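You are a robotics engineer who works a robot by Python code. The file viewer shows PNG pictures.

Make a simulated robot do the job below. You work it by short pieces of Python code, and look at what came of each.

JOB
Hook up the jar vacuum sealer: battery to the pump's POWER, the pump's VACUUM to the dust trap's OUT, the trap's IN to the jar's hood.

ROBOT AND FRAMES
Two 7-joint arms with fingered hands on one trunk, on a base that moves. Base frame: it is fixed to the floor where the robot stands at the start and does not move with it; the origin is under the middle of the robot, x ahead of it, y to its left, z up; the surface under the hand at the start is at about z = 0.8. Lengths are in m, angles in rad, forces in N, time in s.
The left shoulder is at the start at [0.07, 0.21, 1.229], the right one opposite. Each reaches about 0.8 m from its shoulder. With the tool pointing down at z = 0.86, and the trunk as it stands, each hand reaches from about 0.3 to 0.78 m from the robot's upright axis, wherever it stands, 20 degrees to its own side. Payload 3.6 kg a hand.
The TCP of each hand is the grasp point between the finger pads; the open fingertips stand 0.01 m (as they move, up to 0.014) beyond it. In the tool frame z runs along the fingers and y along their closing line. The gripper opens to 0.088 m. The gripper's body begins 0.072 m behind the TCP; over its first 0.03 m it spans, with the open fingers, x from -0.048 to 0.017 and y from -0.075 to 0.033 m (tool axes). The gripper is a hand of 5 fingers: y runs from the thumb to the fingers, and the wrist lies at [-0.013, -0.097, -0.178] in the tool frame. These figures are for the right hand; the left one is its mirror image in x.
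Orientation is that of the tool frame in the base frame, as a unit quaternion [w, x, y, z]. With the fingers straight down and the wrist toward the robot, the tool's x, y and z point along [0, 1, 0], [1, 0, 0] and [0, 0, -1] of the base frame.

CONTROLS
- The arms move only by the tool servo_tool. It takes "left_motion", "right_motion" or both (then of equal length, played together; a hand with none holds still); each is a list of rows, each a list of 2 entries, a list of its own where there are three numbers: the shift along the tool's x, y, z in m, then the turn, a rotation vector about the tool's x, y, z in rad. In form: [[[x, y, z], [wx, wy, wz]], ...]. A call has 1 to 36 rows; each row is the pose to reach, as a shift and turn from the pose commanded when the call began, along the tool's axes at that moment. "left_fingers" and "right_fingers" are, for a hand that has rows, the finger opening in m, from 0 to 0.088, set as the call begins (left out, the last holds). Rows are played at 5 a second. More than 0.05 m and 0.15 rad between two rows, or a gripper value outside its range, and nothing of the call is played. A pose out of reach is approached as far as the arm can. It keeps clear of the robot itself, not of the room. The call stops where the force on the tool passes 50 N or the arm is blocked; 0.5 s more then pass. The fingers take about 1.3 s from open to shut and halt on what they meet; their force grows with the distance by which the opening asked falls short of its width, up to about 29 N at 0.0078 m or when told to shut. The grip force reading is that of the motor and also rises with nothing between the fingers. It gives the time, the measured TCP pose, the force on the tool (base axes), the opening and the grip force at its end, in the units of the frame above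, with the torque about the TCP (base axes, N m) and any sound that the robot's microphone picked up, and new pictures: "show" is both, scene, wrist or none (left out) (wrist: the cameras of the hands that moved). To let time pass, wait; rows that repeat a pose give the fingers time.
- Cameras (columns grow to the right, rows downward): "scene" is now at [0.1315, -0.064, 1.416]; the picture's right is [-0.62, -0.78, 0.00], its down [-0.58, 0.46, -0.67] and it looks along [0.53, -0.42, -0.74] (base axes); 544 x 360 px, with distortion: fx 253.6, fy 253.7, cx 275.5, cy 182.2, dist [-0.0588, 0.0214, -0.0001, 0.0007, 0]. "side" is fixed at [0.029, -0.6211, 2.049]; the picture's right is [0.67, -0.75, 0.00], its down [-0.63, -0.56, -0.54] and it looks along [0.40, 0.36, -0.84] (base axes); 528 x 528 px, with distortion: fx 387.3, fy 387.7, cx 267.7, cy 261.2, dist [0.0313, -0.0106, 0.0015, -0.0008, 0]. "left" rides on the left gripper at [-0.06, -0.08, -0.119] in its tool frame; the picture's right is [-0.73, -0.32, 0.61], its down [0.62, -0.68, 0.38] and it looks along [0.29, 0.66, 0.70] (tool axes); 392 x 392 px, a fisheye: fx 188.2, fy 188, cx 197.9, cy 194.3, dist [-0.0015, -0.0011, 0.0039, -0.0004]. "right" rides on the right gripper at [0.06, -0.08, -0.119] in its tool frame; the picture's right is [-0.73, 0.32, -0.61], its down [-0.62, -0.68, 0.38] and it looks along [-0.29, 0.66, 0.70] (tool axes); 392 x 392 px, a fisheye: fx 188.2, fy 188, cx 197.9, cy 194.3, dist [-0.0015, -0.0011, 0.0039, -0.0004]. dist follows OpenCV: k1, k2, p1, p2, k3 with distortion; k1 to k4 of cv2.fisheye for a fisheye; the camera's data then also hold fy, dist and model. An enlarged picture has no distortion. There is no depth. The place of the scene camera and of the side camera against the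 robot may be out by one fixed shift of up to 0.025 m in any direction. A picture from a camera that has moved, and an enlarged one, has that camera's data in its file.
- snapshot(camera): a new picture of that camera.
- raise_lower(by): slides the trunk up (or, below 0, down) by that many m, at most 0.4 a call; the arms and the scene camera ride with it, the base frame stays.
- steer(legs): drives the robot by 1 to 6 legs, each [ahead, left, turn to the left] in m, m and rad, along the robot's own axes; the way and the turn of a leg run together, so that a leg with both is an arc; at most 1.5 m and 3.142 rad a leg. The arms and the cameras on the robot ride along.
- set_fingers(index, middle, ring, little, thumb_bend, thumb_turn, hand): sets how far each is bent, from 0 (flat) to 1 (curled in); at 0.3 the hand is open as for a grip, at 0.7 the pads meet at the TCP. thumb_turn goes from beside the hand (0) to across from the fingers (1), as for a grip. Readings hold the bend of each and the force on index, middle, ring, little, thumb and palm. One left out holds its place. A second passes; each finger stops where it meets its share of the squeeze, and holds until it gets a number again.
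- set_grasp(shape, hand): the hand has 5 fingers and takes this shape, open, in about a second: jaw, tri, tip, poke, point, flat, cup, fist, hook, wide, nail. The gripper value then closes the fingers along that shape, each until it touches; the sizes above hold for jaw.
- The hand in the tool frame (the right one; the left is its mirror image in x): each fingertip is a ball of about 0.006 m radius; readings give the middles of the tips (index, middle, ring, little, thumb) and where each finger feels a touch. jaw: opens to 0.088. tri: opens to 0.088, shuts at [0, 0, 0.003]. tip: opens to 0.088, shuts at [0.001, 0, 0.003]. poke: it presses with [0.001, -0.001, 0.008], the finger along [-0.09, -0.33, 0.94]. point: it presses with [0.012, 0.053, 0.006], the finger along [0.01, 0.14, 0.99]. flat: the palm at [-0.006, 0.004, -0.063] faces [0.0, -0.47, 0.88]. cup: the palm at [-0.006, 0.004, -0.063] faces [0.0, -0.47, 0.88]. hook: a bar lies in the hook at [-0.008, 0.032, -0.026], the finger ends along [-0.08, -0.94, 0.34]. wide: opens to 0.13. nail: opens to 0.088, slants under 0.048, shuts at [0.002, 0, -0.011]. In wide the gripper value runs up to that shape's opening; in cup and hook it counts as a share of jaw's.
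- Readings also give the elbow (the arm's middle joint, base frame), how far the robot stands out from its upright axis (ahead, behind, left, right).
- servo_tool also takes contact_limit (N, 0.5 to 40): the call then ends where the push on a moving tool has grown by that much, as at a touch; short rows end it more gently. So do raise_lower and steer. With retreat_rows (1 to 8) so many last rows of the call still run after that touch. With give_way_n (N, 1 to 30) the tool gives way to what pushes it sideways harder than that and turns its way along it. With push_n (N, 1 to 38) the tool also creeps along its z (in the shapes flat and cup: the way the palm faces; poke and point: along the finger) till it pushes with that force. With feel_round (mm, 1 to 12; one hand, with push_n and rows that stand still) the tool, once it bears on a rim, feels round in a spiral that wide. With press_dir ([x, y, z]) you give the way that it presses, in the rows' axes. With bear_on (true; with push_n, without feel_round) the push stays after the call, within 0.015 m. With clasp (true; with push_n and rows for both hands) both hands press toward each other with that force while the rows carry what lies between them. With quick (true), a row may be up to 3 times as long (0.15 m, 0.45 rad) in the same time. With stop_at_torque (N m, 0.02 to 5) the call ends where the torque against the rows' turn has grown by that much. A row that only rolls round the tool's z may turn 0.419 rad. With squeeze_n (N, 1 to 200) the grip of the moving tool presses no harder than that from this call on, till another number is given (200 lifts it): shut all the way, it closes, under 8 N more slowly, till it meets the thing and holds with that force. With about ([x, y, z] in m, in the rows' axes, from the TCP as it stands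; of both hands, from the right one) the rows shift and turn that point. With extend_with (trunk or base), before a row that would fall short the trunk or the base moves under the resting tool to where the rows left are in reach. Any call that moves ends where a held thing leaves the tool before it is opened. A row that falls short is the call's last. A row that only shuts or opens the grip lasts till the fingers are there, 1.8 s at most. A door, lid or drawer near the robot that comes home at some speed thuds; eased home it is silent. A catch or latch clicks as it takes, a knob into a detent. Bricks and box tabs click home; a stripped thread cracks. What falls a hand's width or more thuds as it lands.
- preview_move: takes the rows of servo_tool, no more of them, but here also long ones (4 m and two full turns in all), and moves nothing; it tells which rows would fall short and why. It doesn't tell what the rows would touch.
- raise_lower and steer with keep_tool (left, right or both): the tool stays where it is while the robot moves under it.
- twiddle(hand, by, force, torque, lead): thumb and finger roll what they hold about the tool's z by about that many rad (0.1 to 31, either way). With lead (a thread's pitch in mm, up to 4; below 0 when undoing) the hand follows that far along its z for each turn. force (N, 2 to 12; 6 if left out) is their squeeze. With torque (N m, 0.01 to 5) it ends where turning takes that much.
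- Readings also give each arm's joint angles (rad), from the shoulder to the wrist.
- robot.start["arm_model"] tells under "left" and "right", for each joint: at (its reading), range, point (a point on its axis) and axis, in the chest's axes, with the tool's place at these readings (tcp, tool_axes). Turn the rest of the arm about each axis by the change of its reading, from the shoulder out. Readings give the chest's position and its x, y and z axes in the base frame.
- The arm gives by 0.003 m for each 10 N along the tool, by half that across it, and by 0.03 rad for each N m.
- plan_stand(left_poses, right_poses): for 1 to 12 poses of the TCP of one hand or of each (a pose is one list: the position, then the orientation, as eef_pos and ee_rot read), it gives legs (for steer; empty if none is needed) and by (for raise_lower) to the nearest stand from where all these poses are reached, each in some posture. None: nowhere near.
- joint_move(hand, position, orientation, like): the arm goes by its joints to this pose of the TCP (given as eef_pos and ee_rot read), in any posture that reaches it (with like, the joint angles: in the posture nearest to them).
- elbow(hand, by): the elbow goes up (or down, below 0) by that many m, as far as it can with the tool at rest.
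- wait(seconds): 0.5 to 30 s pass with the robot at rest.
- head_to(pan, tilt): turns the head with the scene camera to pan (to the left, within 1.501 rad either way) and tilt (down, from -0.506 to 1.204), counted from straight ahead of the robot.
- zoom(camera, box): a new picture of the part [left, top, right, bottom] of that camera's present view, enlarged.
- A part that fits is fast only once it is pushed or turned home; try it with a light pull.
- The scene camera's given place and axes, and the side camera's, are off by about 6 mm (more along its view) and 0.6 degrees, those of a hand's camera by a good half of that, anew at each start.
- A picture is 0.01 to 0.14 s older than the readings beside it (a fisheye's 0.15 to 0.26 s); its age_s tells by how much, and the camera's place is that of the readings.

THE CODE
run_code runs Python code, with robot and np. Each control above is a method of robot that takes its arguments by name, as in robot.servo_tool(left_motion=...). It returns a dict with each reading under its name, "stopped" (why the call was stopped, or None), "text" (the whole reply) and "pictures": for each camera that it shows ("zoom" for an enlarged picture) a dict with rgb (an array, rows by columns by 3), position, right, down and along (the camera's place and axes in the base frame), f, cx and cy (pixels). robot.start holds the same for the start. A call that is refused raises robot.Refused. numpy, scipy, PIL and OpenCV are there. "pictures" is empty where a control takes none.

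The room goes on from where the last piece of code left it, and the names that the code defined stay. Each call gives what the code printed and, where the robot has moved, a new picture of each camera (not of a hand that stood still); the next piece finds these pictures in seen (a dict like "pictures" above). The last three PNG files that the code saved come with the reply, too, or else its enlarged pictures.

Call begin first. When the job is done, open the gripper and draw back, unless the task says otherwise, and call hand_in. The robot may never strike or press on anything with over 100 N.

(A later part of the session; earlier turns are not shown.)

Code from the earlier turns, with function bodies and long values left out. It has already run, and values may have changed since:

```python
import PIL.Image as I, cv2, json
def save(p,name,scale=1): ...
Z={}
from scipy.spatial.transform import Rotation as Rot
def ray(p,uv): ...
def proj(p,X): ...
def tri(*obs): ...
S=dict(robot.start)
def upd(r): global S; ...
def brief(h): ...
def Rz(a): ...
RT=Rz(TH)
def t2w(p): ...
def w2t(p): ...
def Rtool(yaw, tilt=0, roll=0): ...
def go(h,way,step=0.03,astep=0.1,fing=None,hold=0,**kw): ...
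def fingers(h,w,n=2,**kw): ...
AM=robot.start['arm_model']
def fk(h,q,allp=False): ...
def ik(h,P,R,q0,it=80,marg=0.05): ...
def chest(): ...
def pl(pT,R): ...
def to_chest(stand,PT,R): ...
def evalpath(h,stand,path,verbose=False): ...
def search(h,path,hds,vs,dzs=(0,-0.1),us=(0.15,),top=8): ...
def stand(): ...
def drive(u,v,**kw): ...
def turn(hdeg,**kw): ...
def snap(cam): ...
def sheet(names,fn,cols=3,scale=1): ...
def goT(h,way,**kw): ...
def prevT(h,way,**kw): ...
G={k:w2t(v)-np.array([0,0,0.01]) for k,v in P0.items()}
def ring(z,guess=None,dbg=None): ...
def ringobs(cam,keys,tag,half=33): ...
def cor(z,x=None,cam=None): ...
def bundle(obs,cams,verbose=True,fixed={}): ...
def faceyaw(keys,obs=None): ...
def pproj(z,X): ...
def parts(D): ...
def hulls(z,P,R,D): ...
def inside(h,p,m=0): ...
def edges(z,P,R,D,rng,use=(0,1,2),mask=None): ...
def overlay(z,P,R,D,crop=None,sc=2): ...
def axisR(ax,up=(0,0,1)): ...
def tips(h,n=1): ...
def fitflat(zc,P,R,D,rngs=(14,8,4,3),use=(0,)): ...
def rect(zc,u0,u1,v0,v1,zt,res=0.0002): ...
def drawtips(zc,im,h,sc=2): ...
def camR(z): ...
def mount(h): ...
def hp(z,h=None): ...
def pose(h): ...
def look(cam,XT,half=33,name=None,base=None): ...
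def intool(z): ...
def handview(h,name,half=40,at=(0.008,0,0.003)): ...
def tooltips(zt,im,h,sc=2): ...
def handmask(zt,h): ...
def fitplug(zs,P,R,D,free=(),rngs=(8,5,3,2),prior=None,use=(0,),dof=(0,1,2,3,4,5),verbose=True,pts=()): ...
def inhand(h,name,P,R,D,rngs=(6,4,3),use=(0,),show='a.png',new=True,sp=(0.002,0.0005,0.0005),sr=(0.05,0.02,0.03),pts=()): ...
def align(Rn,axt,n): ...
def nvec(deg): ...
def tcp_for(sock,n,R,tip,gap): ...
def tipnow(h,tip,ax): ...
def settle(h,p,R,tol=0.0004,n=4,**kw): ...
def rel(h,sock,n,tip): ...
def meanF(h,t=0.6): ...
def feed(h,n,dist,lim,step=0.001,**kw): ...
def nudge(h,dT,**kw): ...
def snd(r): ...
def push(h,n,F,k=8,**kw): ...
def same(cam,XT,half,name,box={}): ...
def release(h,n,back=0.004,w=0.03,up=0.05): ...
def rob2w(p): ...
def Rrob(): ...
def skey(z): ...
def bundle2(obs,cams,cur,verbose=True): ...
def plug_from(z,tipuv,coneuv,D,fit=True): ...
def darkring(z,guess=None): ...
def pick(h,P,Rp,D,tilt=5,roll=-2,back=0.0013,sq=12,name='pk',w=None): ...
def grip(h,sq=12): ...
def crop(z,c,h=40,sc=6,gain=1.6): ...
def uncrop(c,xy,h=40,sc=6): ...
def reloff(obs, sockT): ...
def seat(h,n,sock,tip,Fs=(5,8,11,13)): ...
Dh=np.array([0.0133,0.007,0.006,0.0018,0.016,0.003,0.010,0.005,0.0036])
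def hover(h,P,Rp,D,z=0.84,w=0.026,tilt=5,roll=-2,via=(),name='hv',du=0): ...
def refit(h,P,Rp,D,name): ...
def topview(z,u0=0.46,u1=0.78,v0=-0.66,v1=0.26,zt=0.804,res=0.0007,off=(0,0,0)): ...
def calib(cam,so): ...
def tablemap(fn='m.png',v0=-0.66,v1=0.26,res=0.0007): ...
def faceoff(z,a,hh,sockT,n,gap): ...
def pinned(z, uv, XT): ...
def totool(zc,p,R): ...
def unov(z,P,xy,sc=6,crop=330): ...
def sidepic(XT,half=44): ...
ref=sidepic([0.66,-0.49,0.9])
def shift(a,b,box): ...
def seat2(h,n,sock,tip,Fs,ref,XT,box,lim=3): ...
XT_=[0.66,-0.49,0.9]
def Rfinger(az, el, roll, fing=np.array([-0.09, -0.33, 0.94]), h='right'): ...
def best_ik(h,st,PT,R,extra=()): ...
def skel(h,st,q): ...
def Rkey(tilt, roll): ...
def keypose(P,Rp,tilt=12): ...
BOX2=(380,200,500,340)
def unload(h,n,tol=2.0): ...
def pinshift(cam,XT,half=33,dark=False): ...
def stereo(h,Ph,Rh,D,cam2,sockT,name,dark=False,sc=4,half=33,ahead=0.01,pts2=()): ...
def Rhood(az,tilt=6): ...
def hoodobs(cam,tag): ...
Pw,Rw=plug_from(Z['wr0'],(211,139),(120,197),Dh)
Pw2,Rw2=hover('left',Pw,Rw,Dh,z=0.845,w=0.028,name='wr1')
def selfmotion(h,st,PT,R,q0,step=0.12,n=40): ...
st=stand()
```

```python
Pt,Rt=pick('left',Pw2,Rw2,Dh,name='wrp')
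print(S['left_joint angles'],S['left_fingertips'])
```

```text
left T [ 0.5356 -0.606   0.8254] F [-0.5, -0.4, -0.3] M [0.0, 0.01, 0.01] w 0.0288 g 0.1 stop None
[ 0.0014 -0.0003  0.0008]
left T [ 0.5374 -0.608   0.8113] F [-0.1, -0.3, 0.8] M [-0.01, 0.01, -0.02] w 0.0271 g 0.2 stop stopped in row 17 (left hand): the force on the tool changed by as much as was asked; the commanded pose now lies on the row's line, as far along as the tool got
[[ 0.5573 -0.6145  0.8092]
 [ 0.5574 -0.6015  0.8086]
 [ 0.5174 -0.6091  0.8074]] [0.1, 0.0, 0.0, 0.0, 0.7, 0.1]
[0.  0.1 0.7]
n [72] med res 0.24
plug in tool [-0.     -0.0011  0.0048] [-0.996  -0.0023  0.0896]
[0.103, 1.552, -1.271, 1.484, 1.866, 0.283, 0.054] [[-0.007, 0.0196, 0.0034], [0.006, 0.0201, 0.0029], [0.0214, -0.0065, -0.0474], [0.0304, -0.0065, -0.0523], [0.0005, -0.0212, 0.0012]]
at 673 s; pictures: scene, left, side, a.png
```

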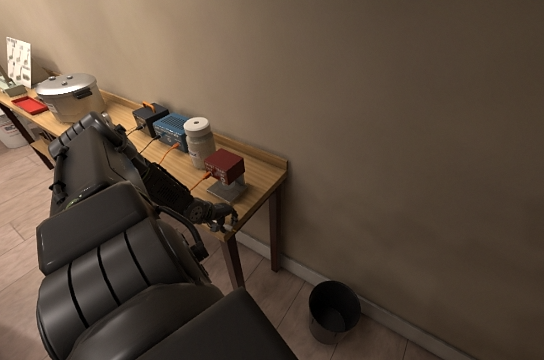

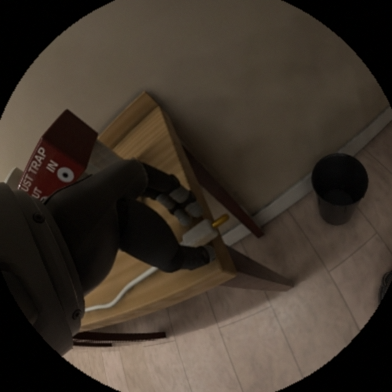

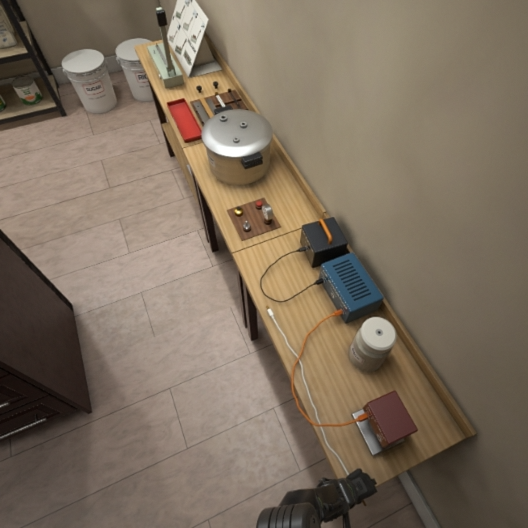

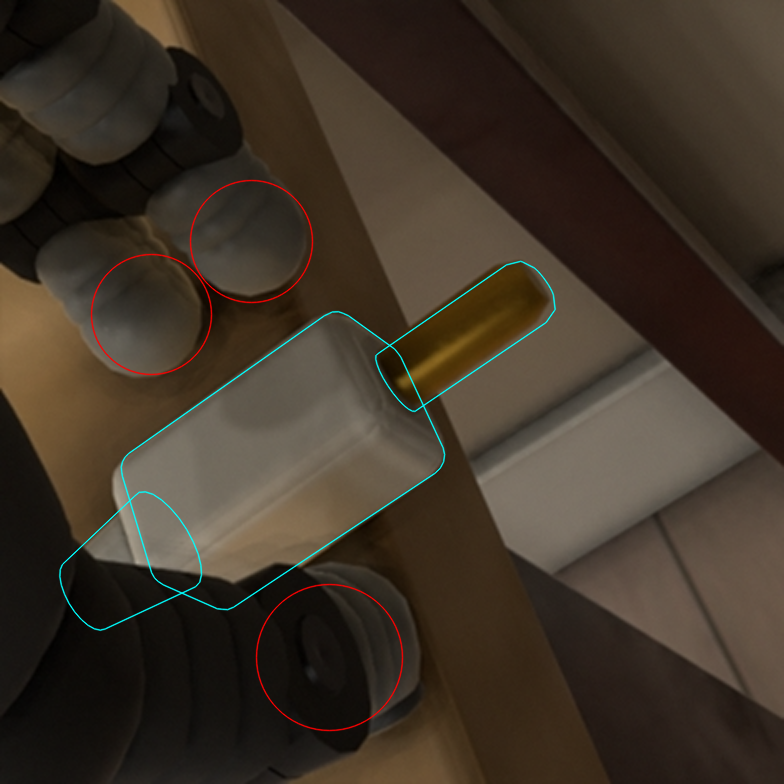

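```python
nudge('left',[-0.0007,0.0013,0.0]); brief('left')
grip('left',13)
p,R=pose('left')
r=go('left',[(p+[0,0,0.03],R)],step=0.006,contact_limit=4); brief('left')
Ph,Rh=inhand('left','wrh',np.array([-0.001,-0.001,0.004]),Rt,Dh,rngs=(12,8,5,3),sp=(0.003,0.001,0.001),sr=(0.08,0.05,0.05))
print(S['left_joint angles'],S['left_finger forces'])
```

```text
left T [ 0.5344 -0.6056  0.8114] F [-0.4, -0.6, 0.6] M [-0.01, 0.03, 0.02] w 0.0269 g 0.1 stop None
left T [ 0.5346 -0.6055  0.8112] F [0.0, 0.4, 0.0] M [0.03, 0.01, 0.0] w 0.0086 g 12.9 stop None
[6.2, 5.5, 0.0, 0.0, 11.6, 0.1] [[-0.0071, 0.0106, 0.0037], [0.0048, 0.0106, 0.0036], [0.0206, -0.004, -0.0543], [0.0308, -0.0051, -0.059], [-0.0008, -0.0102, 0.0034]]
left T [ 0.5354 -0.6055  0.8412] F [0.5, 0.5, -0.7] M [-0.01, -0.04, 0.01] w 0.0086 g 12.7 stop None
n [62] med res 0.48
in hand [-0.0018 -0.0001  0.0029] axis [-0.9965 -0.009   0.0831] tip [-0.031  -0.0004  0.0054] y0 0.0001
[0.099, 1.648, -1.267, 1.576, 1.897, 0.281, 0.051] [5.8, 6.3, 0.1, 0.1, 12.1, 0.0]
at 680 s; pictures: scene, left, side, a.png
```

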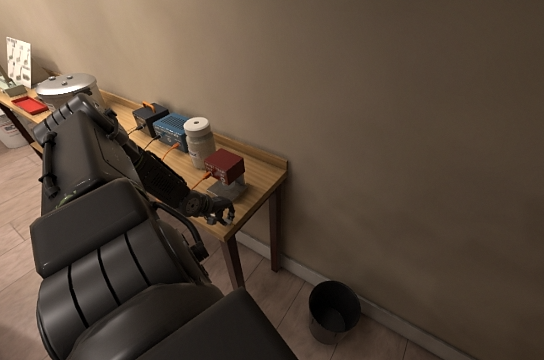

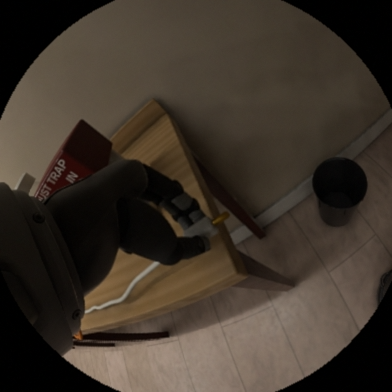

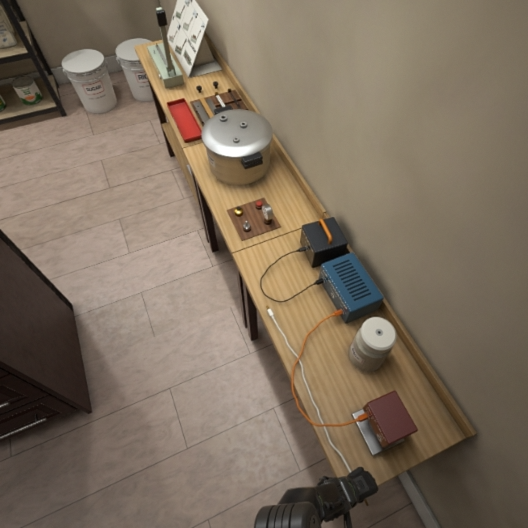

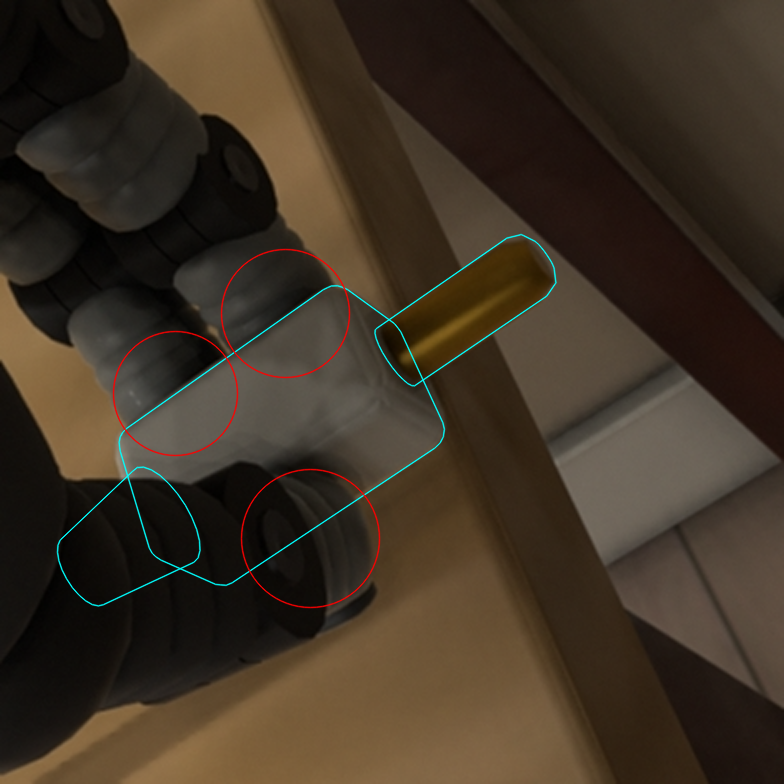

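```python
goT('left',[([0.525,-0.595,0.885],Rtool(2,-5,-2))],step=0.008,contact_limit=4)
st=stand(); qa=np.array(S['left_joint angles']); print(qa,st)
def fkT(h,st,q):
    u,v,hd,dz=st; Rb=RT@Rz(np.radians(hd)); o=t2w([u,v,1.229+dz])+Rb@np.array([0.005,-0.002,0]); P,R=fk(h,q); return w2t(o+Rb@P),Rb@R
Pm,Rm_=to_chest(st,[0.54,-0.565,0.90],Rtool(55,-4,0)); qb,e,mg=ik('left',Pm,Rm_,[0.3,1.7,-1.27,1.7,0.5,-0.7,2.1]); print(qb.round(2),e,mg)
for s in np.linspace(0,1,9):
    P_,R_=fkT('left',st,qa+(qb-qa)*s); print(round(s,2),P_.round(3),w2t(R_[:,2]).round(2),w2t(-R_[:,0]).round(2))
```

```text
left T [ 0.5253 -0.5946  0.8854] F [-0.5, -0.3, -0.1] M [-0.02, 0.0, 0.03] w 0.0077 g 12.9 stop None
[ 0.099  1.796 -1.299  1.686  1.805  0.304  0.19 ] (np.float64(0.0736), np.float64(-1.0597), np.float64(-17.86), 0.052)
[ 0.38  1.76 -1.32  1.82  0.48 -0.73  2.25] 2.6641979300340232e-09 0.6863427209703037
0.0 [ 0.527 -0.595  0.884] [ 0.04 -0.09 -1.  ] [ 0.03 -1.    0.09]
0.12 [ 0.514 -0.613  0.877] [-0.07 -0.18 -0.98] [ 0.1  -0.98  0.17]
0.25 [ 0.501 -0.623  0.872] [-0.16 -0.23 -0.96] [ 0.2  -0.96  0.2 ]
0.38 [ 0.493 -0.625  0.868] [-0.22 -0.25 -0.94] [ 0.31 -0.93  0.18]
0.5 [ 0.489 -0.62   0.867] [-0.25 -0.25 -0.94] [ 0.42 -0.9   0.13]
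0.62 [ 0.492 -0.61   0.868] [-0.24 -0.22 -0.95] [ 0.53 -0.84  0.06]
0.75 [ 0.501 -0.596  0.873] [-0.19 -0.18 -0.97] [ 0.64 -0.77  0.02]
0.88 [ 0.518 -0.581  0.883] [-0.09 -0.11 -0.99] [ 0.74 -0.67  0.01]
1.0 [ 0.54  -0.565  0.9  ] [ 0.06 -0.04 -1.  ] [ 0.82 -0.57  0.07]
at 682 s; pictures: scene, left, side
```

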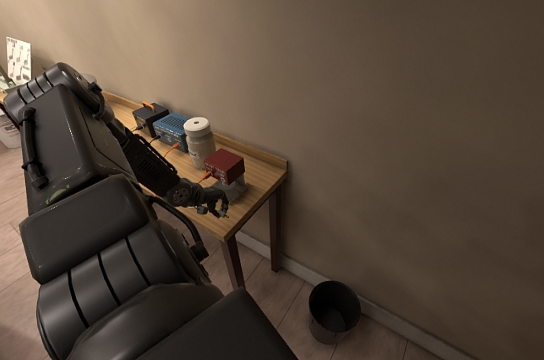

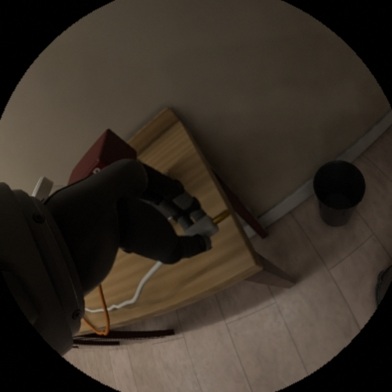

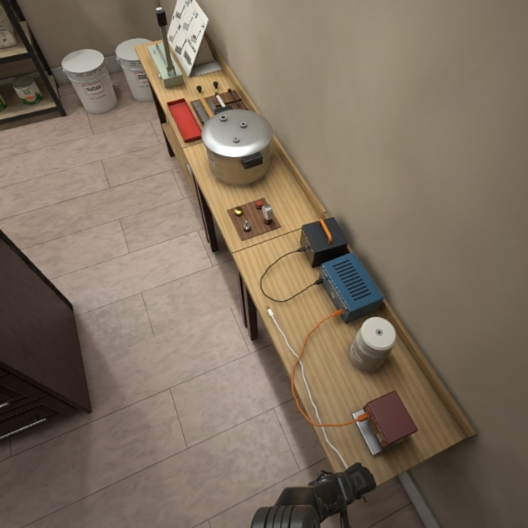

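```python
way=[]
for s in np.linspace(0,1,15)[1:]:
    P_,R_=fkT('left',st,qa+(qb-qa)*s); way.append((P_,R_))
r=prevT('left',way+[([0.565,-0.513,0.905],Rtool(88,-3,3)),([0.615,-0.513,0.905],Rtool(88,-3,3))])
```

```text
every row is in reach
left fingertips at the last pose, as now bent (base frame): [[0.351, -0.719, 0.901], [0.339, -0.712, 0.9], [0.318, -0.713, 0.958], [0.309, -0.709, 0.962], [0.336, -0.734, 0.902]]
at 682 s; pictures: scene, side
```

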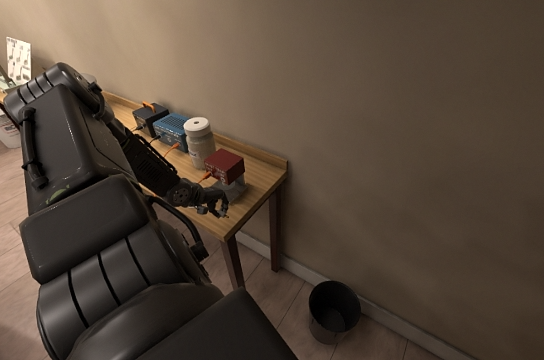

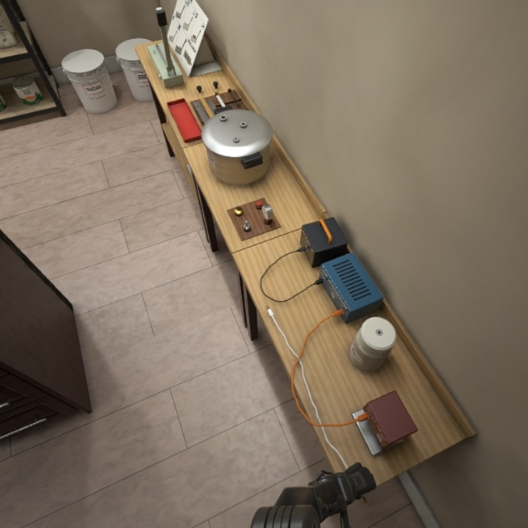

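```python
r=goT('left',way,step=0.012,astep=0.06,contact_limit=5)
print(S['left_joint angles'],S['left_finger forces'],stand())
r=prevT('left',[([0.565,-0.513,0.905],Rtool(88,-3,3)),([0.615,-0.513,0.905],Rtool(88,-3,3))])
```

```text
left T [ 0.5409 -0.5656  0.8992] F [0.3, 0.6, -0.3] M [-0.04, -0.02, -0.01] w 0.0089 g 12.6 stop None
[0.552, 1.772, -1.442, 1.827, 0.513, -0.754, 2.185] [5.9, 6.0, 0.1, 0.0, 12.1, 0.1] (np.float64(0.0736), np.float64(-1.0597), np.float64(-17.86), 0.045)
every row is in reach
left fingertips at the last pose, as now bent (base frame): [[0.349, -0.718, 0.902], [0.337, -0.71, 0.901], [0.318, -0.713, 0.959], [0.309, -0.709, 0.962], [0.333, -0.733, 0.902]]
at 689 s; pictures: scene, left, side
```

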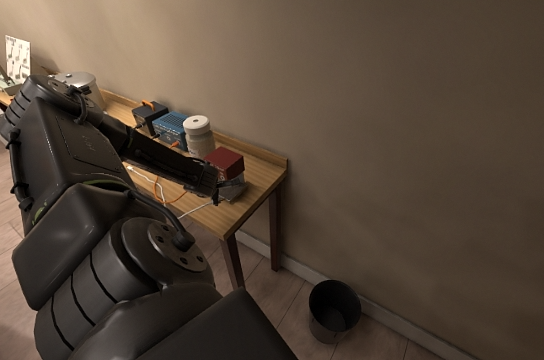

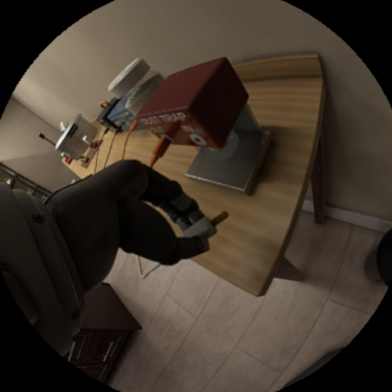

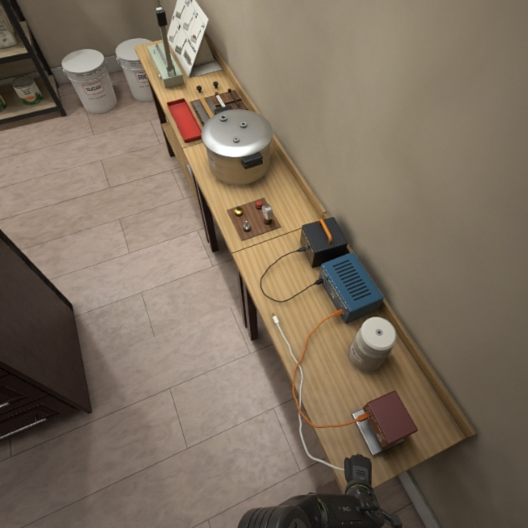

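```python
def ringray(cam,XT,name,half=33):
    z=look(cam,XT,half=half,name=name); zc=cor(z); r=ring(z,proj(zc,t2w(XT)))
    if r is None: print('no ring'); return None
    o,d=ray(zc,r['uv']); X=t2w(XT); e=X-(o+d*((X-o)@d)); print(name,r['uv'].round(1),'miss',w2t(-e).round(4)); return (zc,r['uv'])
o1=ringray('left',G['in'],'in_a')
nI=nvec(-1.5)
Rn=align(Rtool(88.5,-5,3),Rh[:,0],nI); tipH=Ph+Rh[:,0]*(Dh[0]+Dh[4])
pre=tcp_for(G['in'],nI,Rn,tipH,0.025)
r=go('left',[(pre,Rn)],step=0.012,astep=0.06,contact_limit=4); brief('left'); print(S['left_joint angles'])
upd(robot.wait(seconds=0.6))
o2=ringray('left',G['in'],'in_b'); o3=ringray('scene',G['in'],'in_c',half=25); o4=ringray('side',G['in'],'in_d',half=44)
if o1 and o2: X_,res_=tri(o1,o2); print(w2t(X_),res_)
sheet(['in_a','in_b','in_c','in_d'],'a.png',cols=2)
```

```text
in_a [169.9 217. ] miss [0.0009 0.0002 0.0009]
left T [ 0.5738 -0.512   0.9034] F [-0.5, 0.1, -0.3] M [-0.04, 0.0, 0.0] w 0.0082 g 13.0 stop None
[0.618, 1.613, -1.306, 1.484, 0.967, -1.035, 2.15]
no ring
in_c [293.5 178.6] miss [ 0.0063 -0.0064 -0.0009]
in_d [268.3 257. ] miss [-0.0002  0.0004 -0.    ]
at 693 s; pictures: scene, left, side, a.png
```

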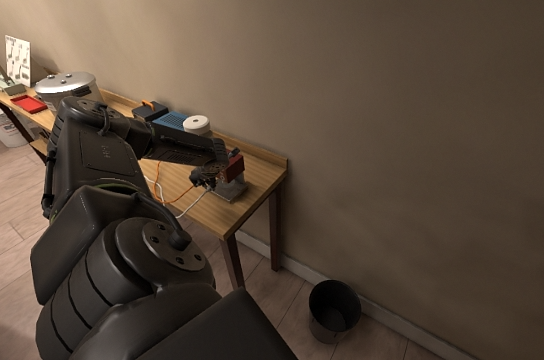

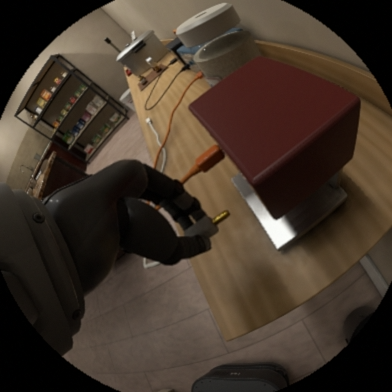

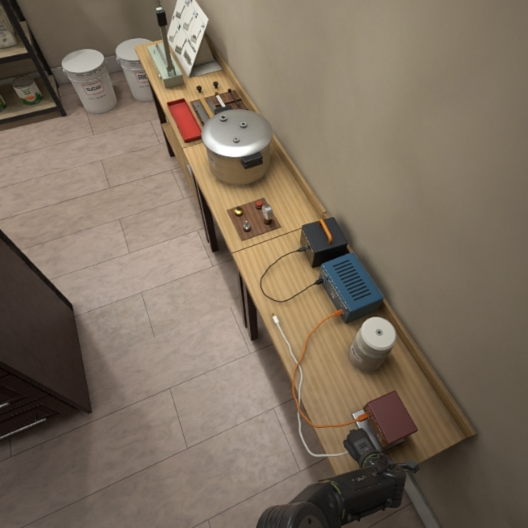

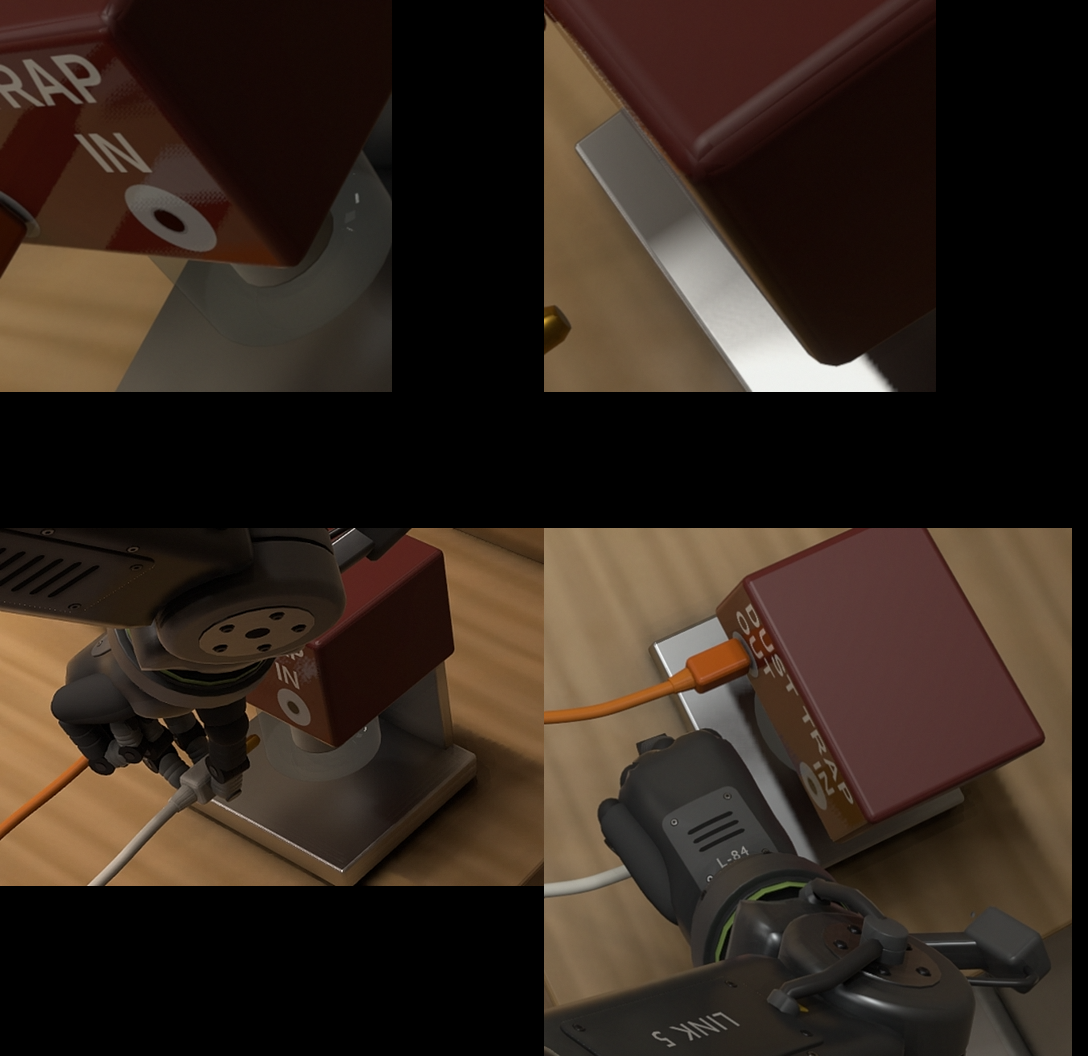

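```python
print('tri a/d',w2t(tri(o1,o4)[0]),tri(o1,o4)[1])
Ph2,Rh2=stereo('left',Ph,Rh,Dh,'scene',G['in'],'wst',half=30,sc=4)
```

```text
tri a/d [ 0.6299 -0.5129  0.9034] [0.0007, 0.0007]
pin [-0.0063  0.0064  0.0009]
n [107, 25] med res 0.24
in hand [-0.0021  0.0003  0.0033] axis [-0.9991 -0.0273  0.0309] tip [-0.0314 -0.0005  0.0042]
at 693 s; pictures: a.png
```

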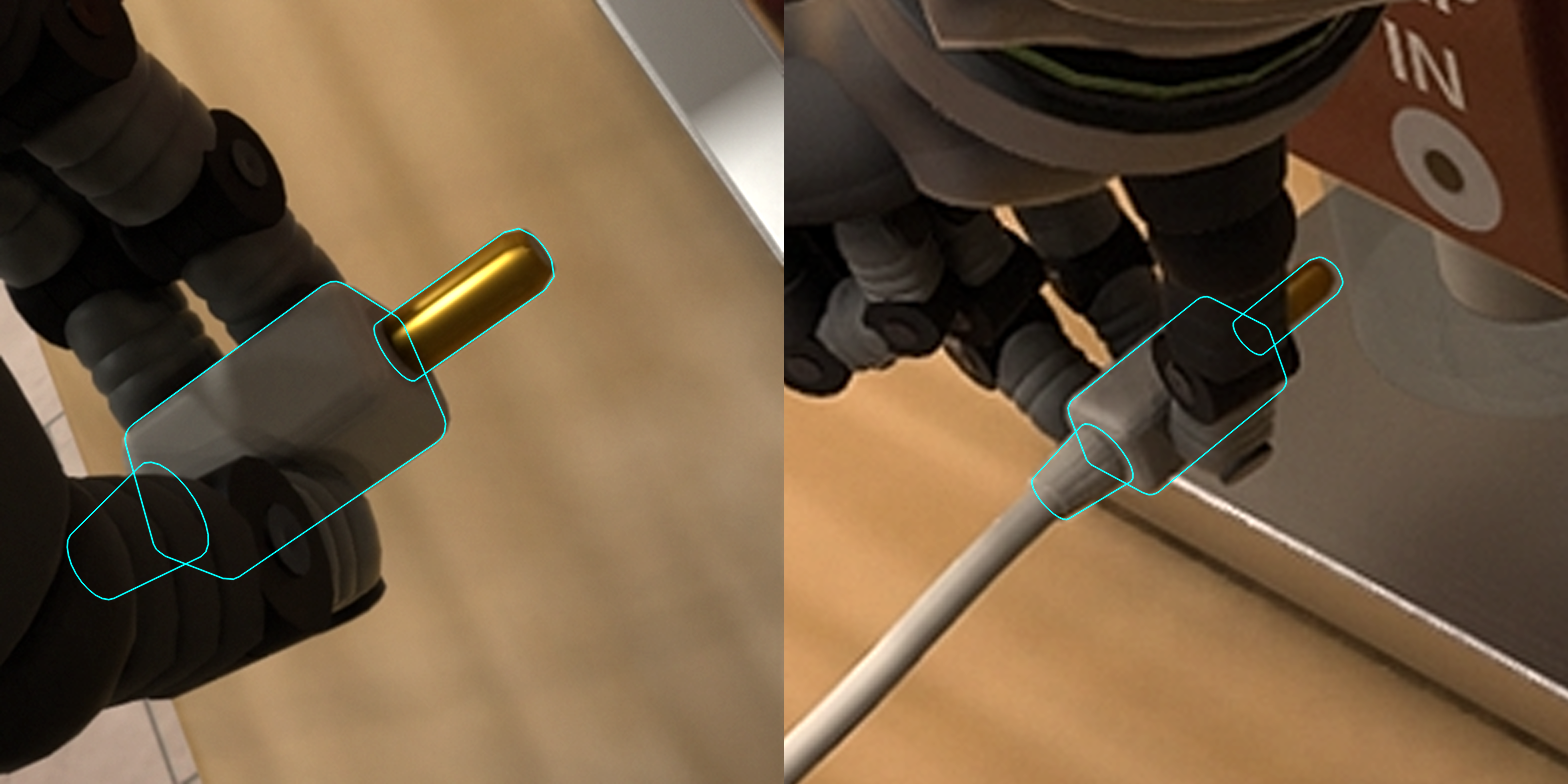

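```python
G['in']=np.array([0.6298,-0.513,0.903])
Ph,Rh=Ph2,Rh2; tipH=Ph+Rh[:,0]*(Dh[0]+Dh[4])
Rn=align(Rtool(88.5,-5,3),Rh[:,0],nI)@Rot.from_euler('y',np.radians(-0.8)).as_matrix()
pre=tcp_for(G['in'],nI,Rn,tipH,0.005)
r=go('left',[(pre,Rn)],step=0.004,astep=0.03,contact_limit=2); brief('left')
print(settle('left',pre,Rn,tol=0.0005,n=3,contact_limit=2), rel('left',G['in'],nI,tipH), meanF('left'))
Ph2,Rh2=stereo('left',Ph,Rh,Dh,'scene',G['in'],'wst2',half=30,sc=4)
ref=sidepic(XT_); save(ref,'b.png')
```

```text
left T [ 0.5927 -0.5121  0.9076] F [-0.4, 0.1, -0.4] M [0.01, -0.03, -0.02] w 0.0082 g 13.3 stop None
[-0.0004 -0.0005 -0.0007] [-5.4 -0.4 -0.8] [ 0.  -0.1 -0.1]
Traceback (most recent call last):
  File "code121", line 7, in <module>
    Ph2,Rh2=stereo('left',Ph,Rh,Dh,'scene',G['in'],'wst2',half=30,sc=4)
            ~~~~~~^^^^^^^^^^^^^^^^^^^^^^^^^^^^^^^^^^^^^^^^^^^^^^^^^^^^^
  File "code97", line 6, in stereo
    e=pinshift(cam2,sockT,half=half,dark=dark)
  File "code97", line 3, in pinshift
    z=look(cam,XT,half=half); zc=cor(z); r=(darkring if dark else ring)(z,proj(zc,t2w(XT))); o,d=ray(zc,r['uv']); X=t2w(XT); e=X-(o+d*((X-o)@d)); print('pin',w2t(e)); return e
                                                                                                        ~^^^^^^
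TypeError: 'NoneType' object is not subscriptable
at 698 s; pictures: scene, left, side, 1714_zoom.png, 1716_zoom.png
```

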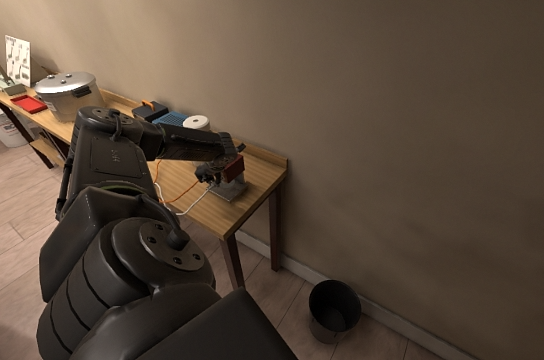

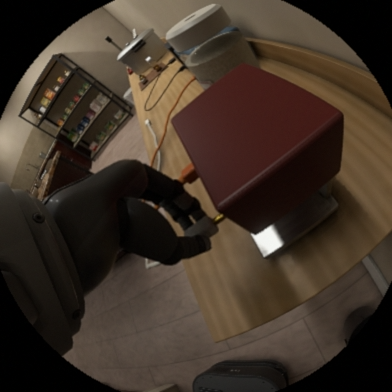

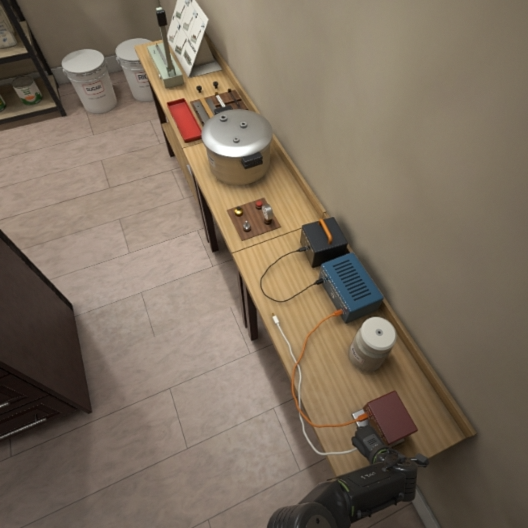

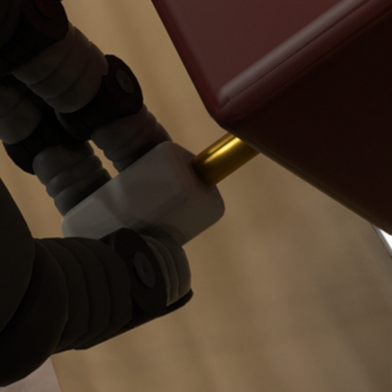

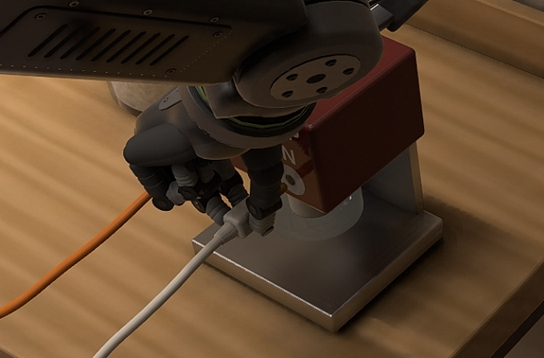

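```python
ref=sidepic(XT_); save(ref,'b.png')
nudge('left',[0,0.0003,0.0005]); print(rel('left',G['in'],nI,tipH))
r=feed('left',nI,0.015,2.5); print(r['stopped'],snd(r)); print(rel('left',G['in'],nI,tipH),meanF('left'),S['left_finger forces'],S['left_moment'],shift(ref,sidepic(XT_),BOX2))
z=look('scene',G['in']+[-0.01,0,0],half=22); save(z,'a.png',2)
```

```text
[-5.9  0.2  0.6]
stopped in row 13 (left hand): the force on the tool changed by as much as was asked; the commanded pose now lies on the row's line, as far along as the tool got []
[4.7 1.3 2.3] [-0.6 -0.5 -0.7] [5.6, 6.9, 0.0, 0.0, 12.8, 0.0] [-0.01, 0.0, 0.0] [0.  0.1]
at 702 s; pictures: scene, left, side, b.png, a.png
```

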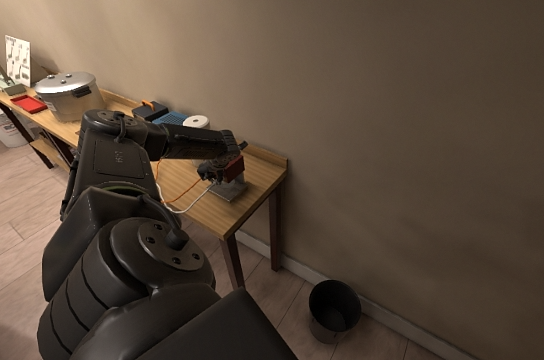

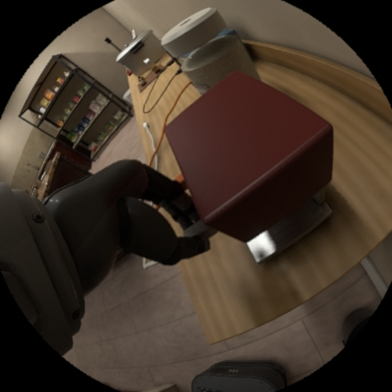

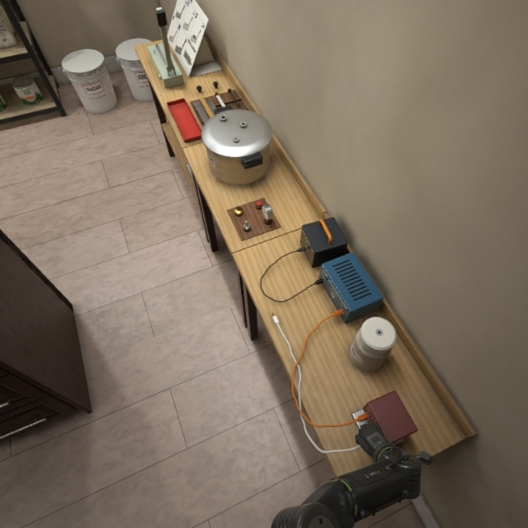

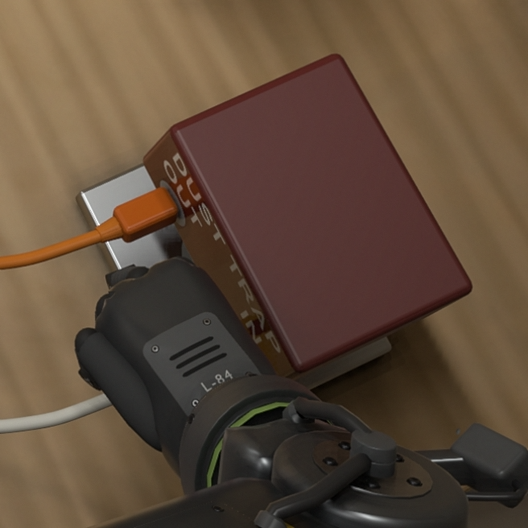

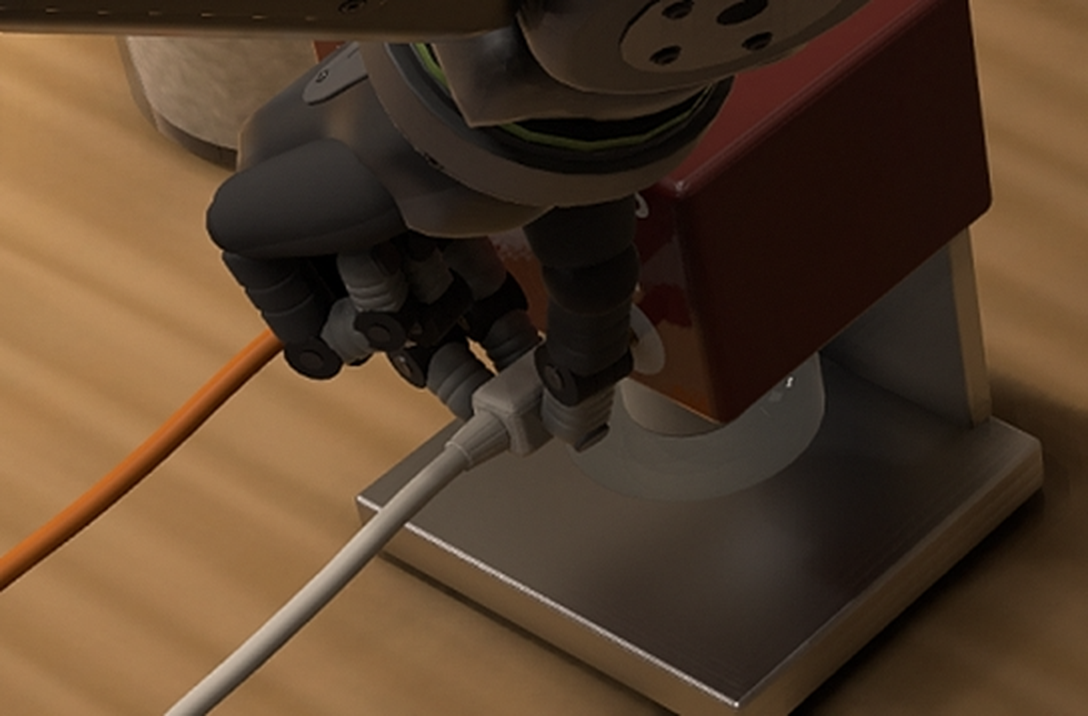

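```python
nudge('left',[0,-0.0005,-0.001]); print(rel('left',G['in'],nI,tipH),meanF('left'))
r=feed('left',nI,0.007,3.5); print(r['stopped'],snd(r)); print(rel('left',G['in'],nI,tipH),meanF('left'),S['left_finger forces'],S['left_moment'],shift(ref,sidepic(XT_),BOX2))
```

```text
[4.7 0.1 1.9] [-0.9  0.3 -0.2]
None []
[ 9.  -1.2 -0.7] [-3.7  0.   0.2] [6.0, 6.3, 0.0, 0.0, 12.4, 0.1] [0.0, 0.04, -0.02] [ 0.1 -0. ]
at 706 s; pictures: scene, left, side, 1741_zoom.png
```

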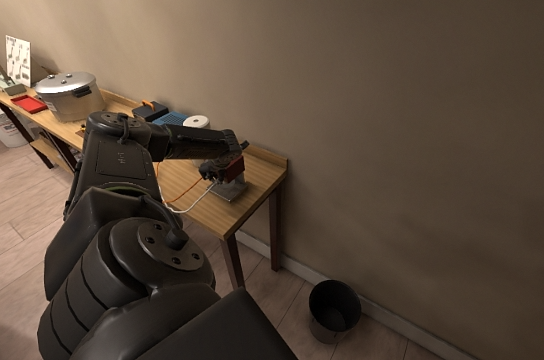

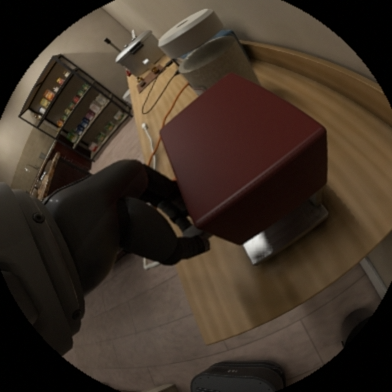

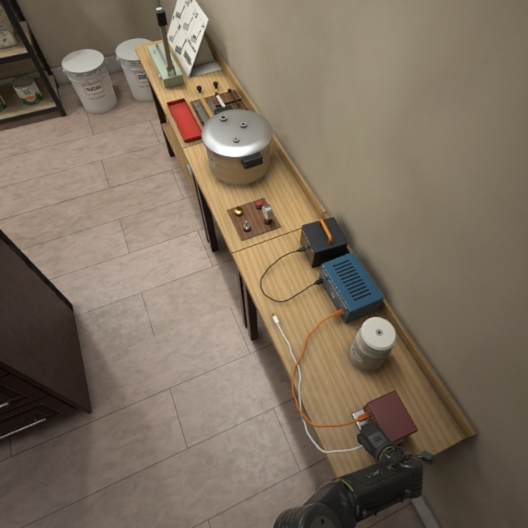

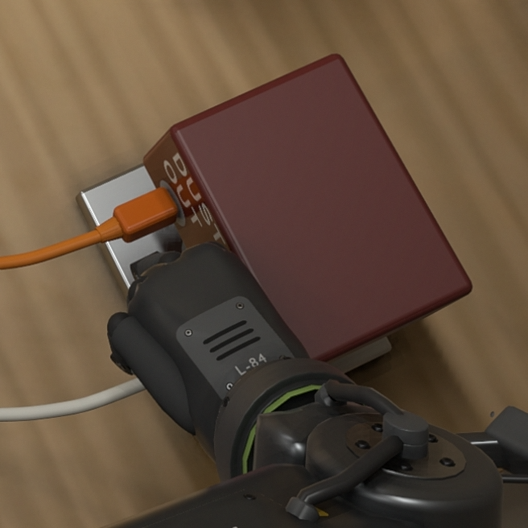

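```python
ok=seat2('left',nI,G['in'],tipH,(5,6),ref,XT_,BOX2,lim=0.8); print(ok)
```

```text
5 None [ 9.8  0.5 -0. ] [] [-5.6 -0.1 -0.5] [6.0, 6.2, 0.0, 0.1, 12.4, 0.0] [-0.02, 0.0, -0.05] shift [0. 0.]
6 None [ 9.8  0.9 -0.1] [] [-5.8  1.1 -0.5] [7.3, 6.2, 0.0, 0.0, 12.7, 0.0] [0.02, 0.03, 0.0] shift [ 0.1 -0. ]
False
at 711 s; pictures: scene, side, 1746_zoom.png, 1752_zoom.png
```

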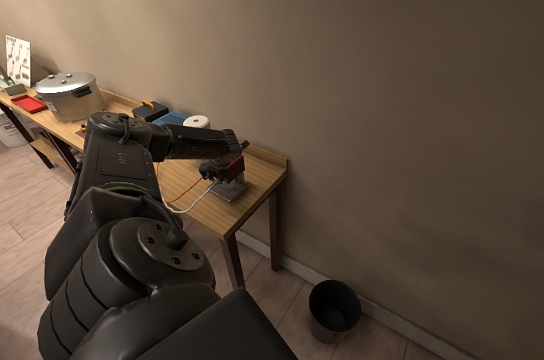

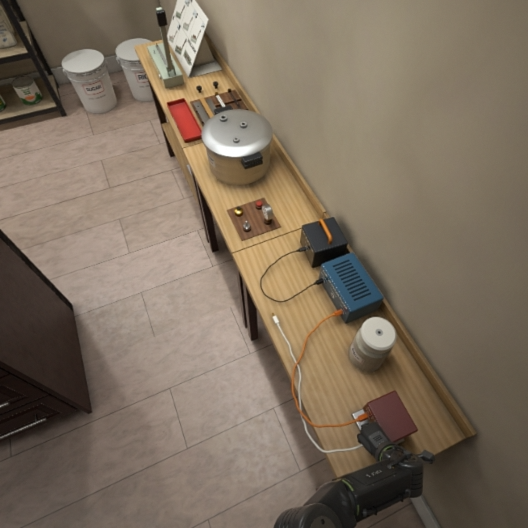

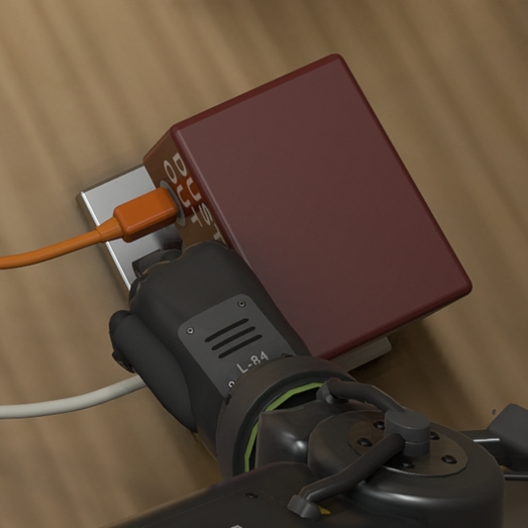

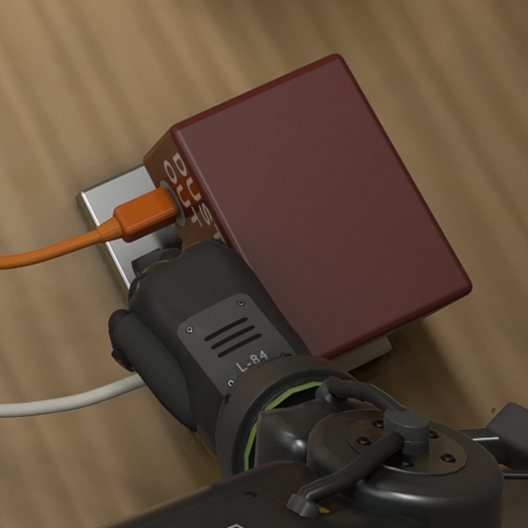

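```python
nudge('left',-0.0015*w2t(nI)); print(meanF('left'))
unload('left',nI,tol=2.2); print(rel('left',G['in'],nI,tipH))
fingers('left',0.03,n=6); print('open',meanF('left'),S['left_finger forces'])
p,R=pose('left'); r=go('left',[(p-nI*0.004-R[:,2]*0.02,R),(p-nI*0.025-R[:,2]*0.05,R),(p-nI*0.06-R[:,2]*0.09,R)],step=0.006,contact_limit=4); brief('left')
upd(robot.wait(seconds=0.8))
z=look('scene',G['in']+[-0.01,0,0],half=22); z2=look('left',G['in']+[-0.015,0,0],half=33); sheet([z['rgb'],z2['rgb']],'a.png',scale=1.5); print(shift(ref,sidepic(XT_),BOX2))
```

```text
[-4.7  0.6 -0.4]
unloaded [-0.5  0.2  0.2]
[ 9.6 -0.5 -0.2]
open [ 0.4  0.  -0.3] [0.1, 0.0, 0.0, 0.0, 0.1, 0.1]
left T [ 0.5447 -0.5073  0.9963] F [-0.2, -0.1, -0.7] M [0.0, -0.01, 0.0] w 0.028 g 0.0 stop None
[ 0.1 -0.1]
at 723 s; pictures: scene, left, side, a.png
```

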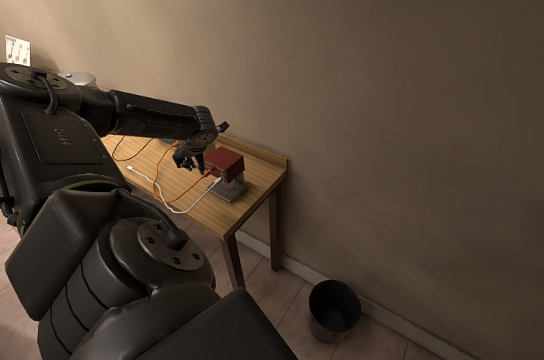

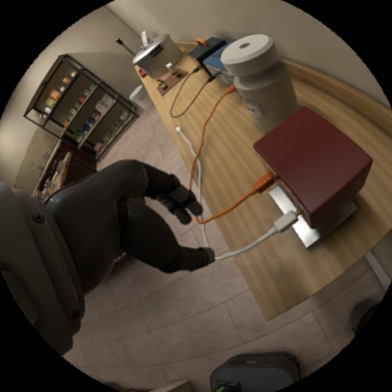

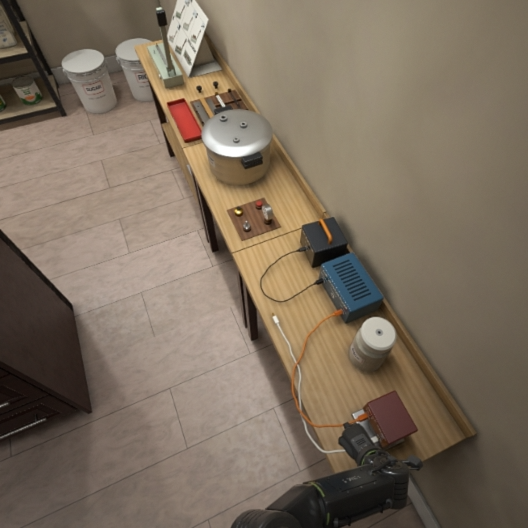

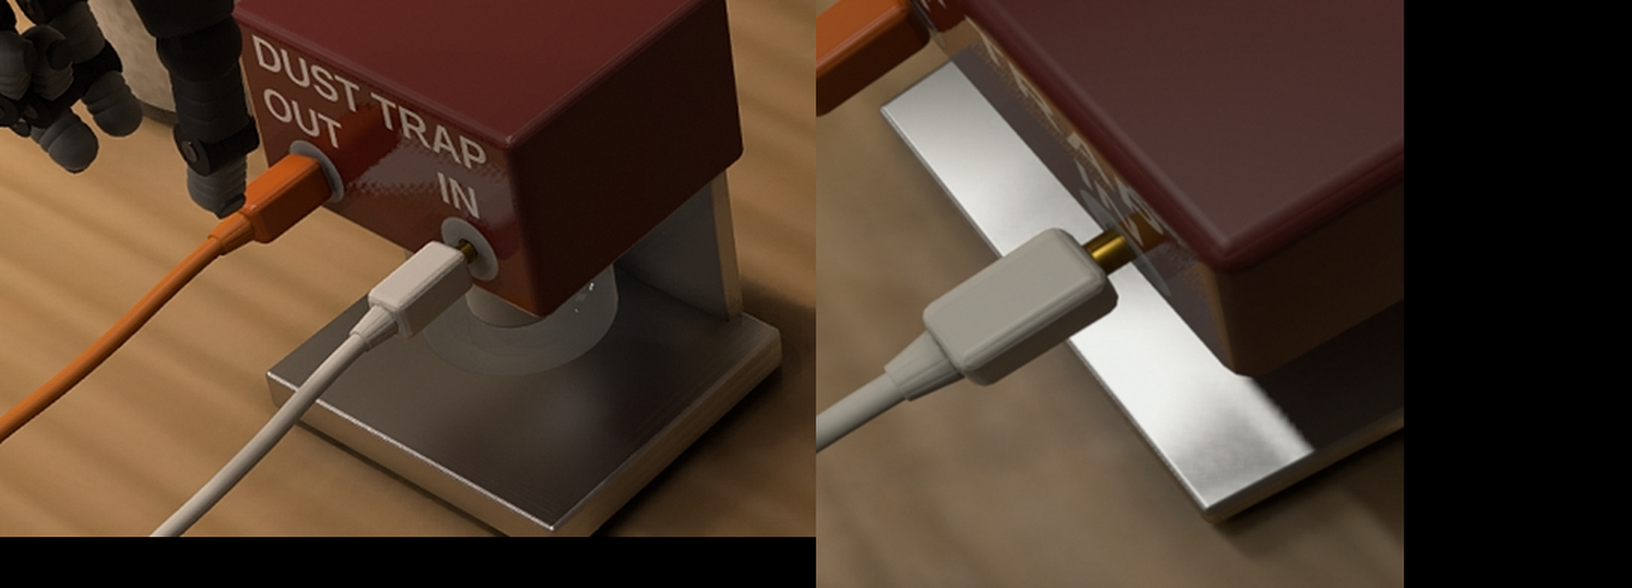

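```python
zl=cor(look('left',G['in']+[-0.02,0,0],half=33,name='wi_l'))
P0_=t2w(G['in'])-nI*(0.006+Dh[0]); R0_=axisR(nI)
Ps,Rs,_=fitplug([zl],P0_,R0_,Dh,rngs=(12,8,5,3),use=(0,),prior=lambda p,r:np.r_[((p+r[:,0]*0.019)-t2w(G['in']))@np.c_[np.cross([0,0,1],nI),[0,0,1]]/0.0005,Rot.from_matrix(R0_.T@r).as_rotvec()/0.2])
print(w2t(Ps),w2t(Rs[:,0]),w2t(Rs[:,2])); I.fromarray(overlay(zl,Ps,Rs,Dh)).save('a.png')
r=goT('left',[([0.48,-0.50,1.12],Rtool(60,-3,3))],step=0.03,astep=0.1); print(S['left_joint angles'])
```

```text
n [67] med res 0.14
[ 0.6103 -0.5136  0.9033] [ 0.9996  0.0193 -0.0202] [ 0.0202 -0.0004  0.9998]
left T [ 0.4798 -0.4994  1.1194] F [0.1, 0.1, 0.7] M [-0.01, 0.01, 0.01] w 0.028 g 0.1 stop None
[0.808, 2.34, -1.272, 1.944, 1.351, -0.829, 1.325]
at 725 s; pictures: scene, left, side, a.png
```

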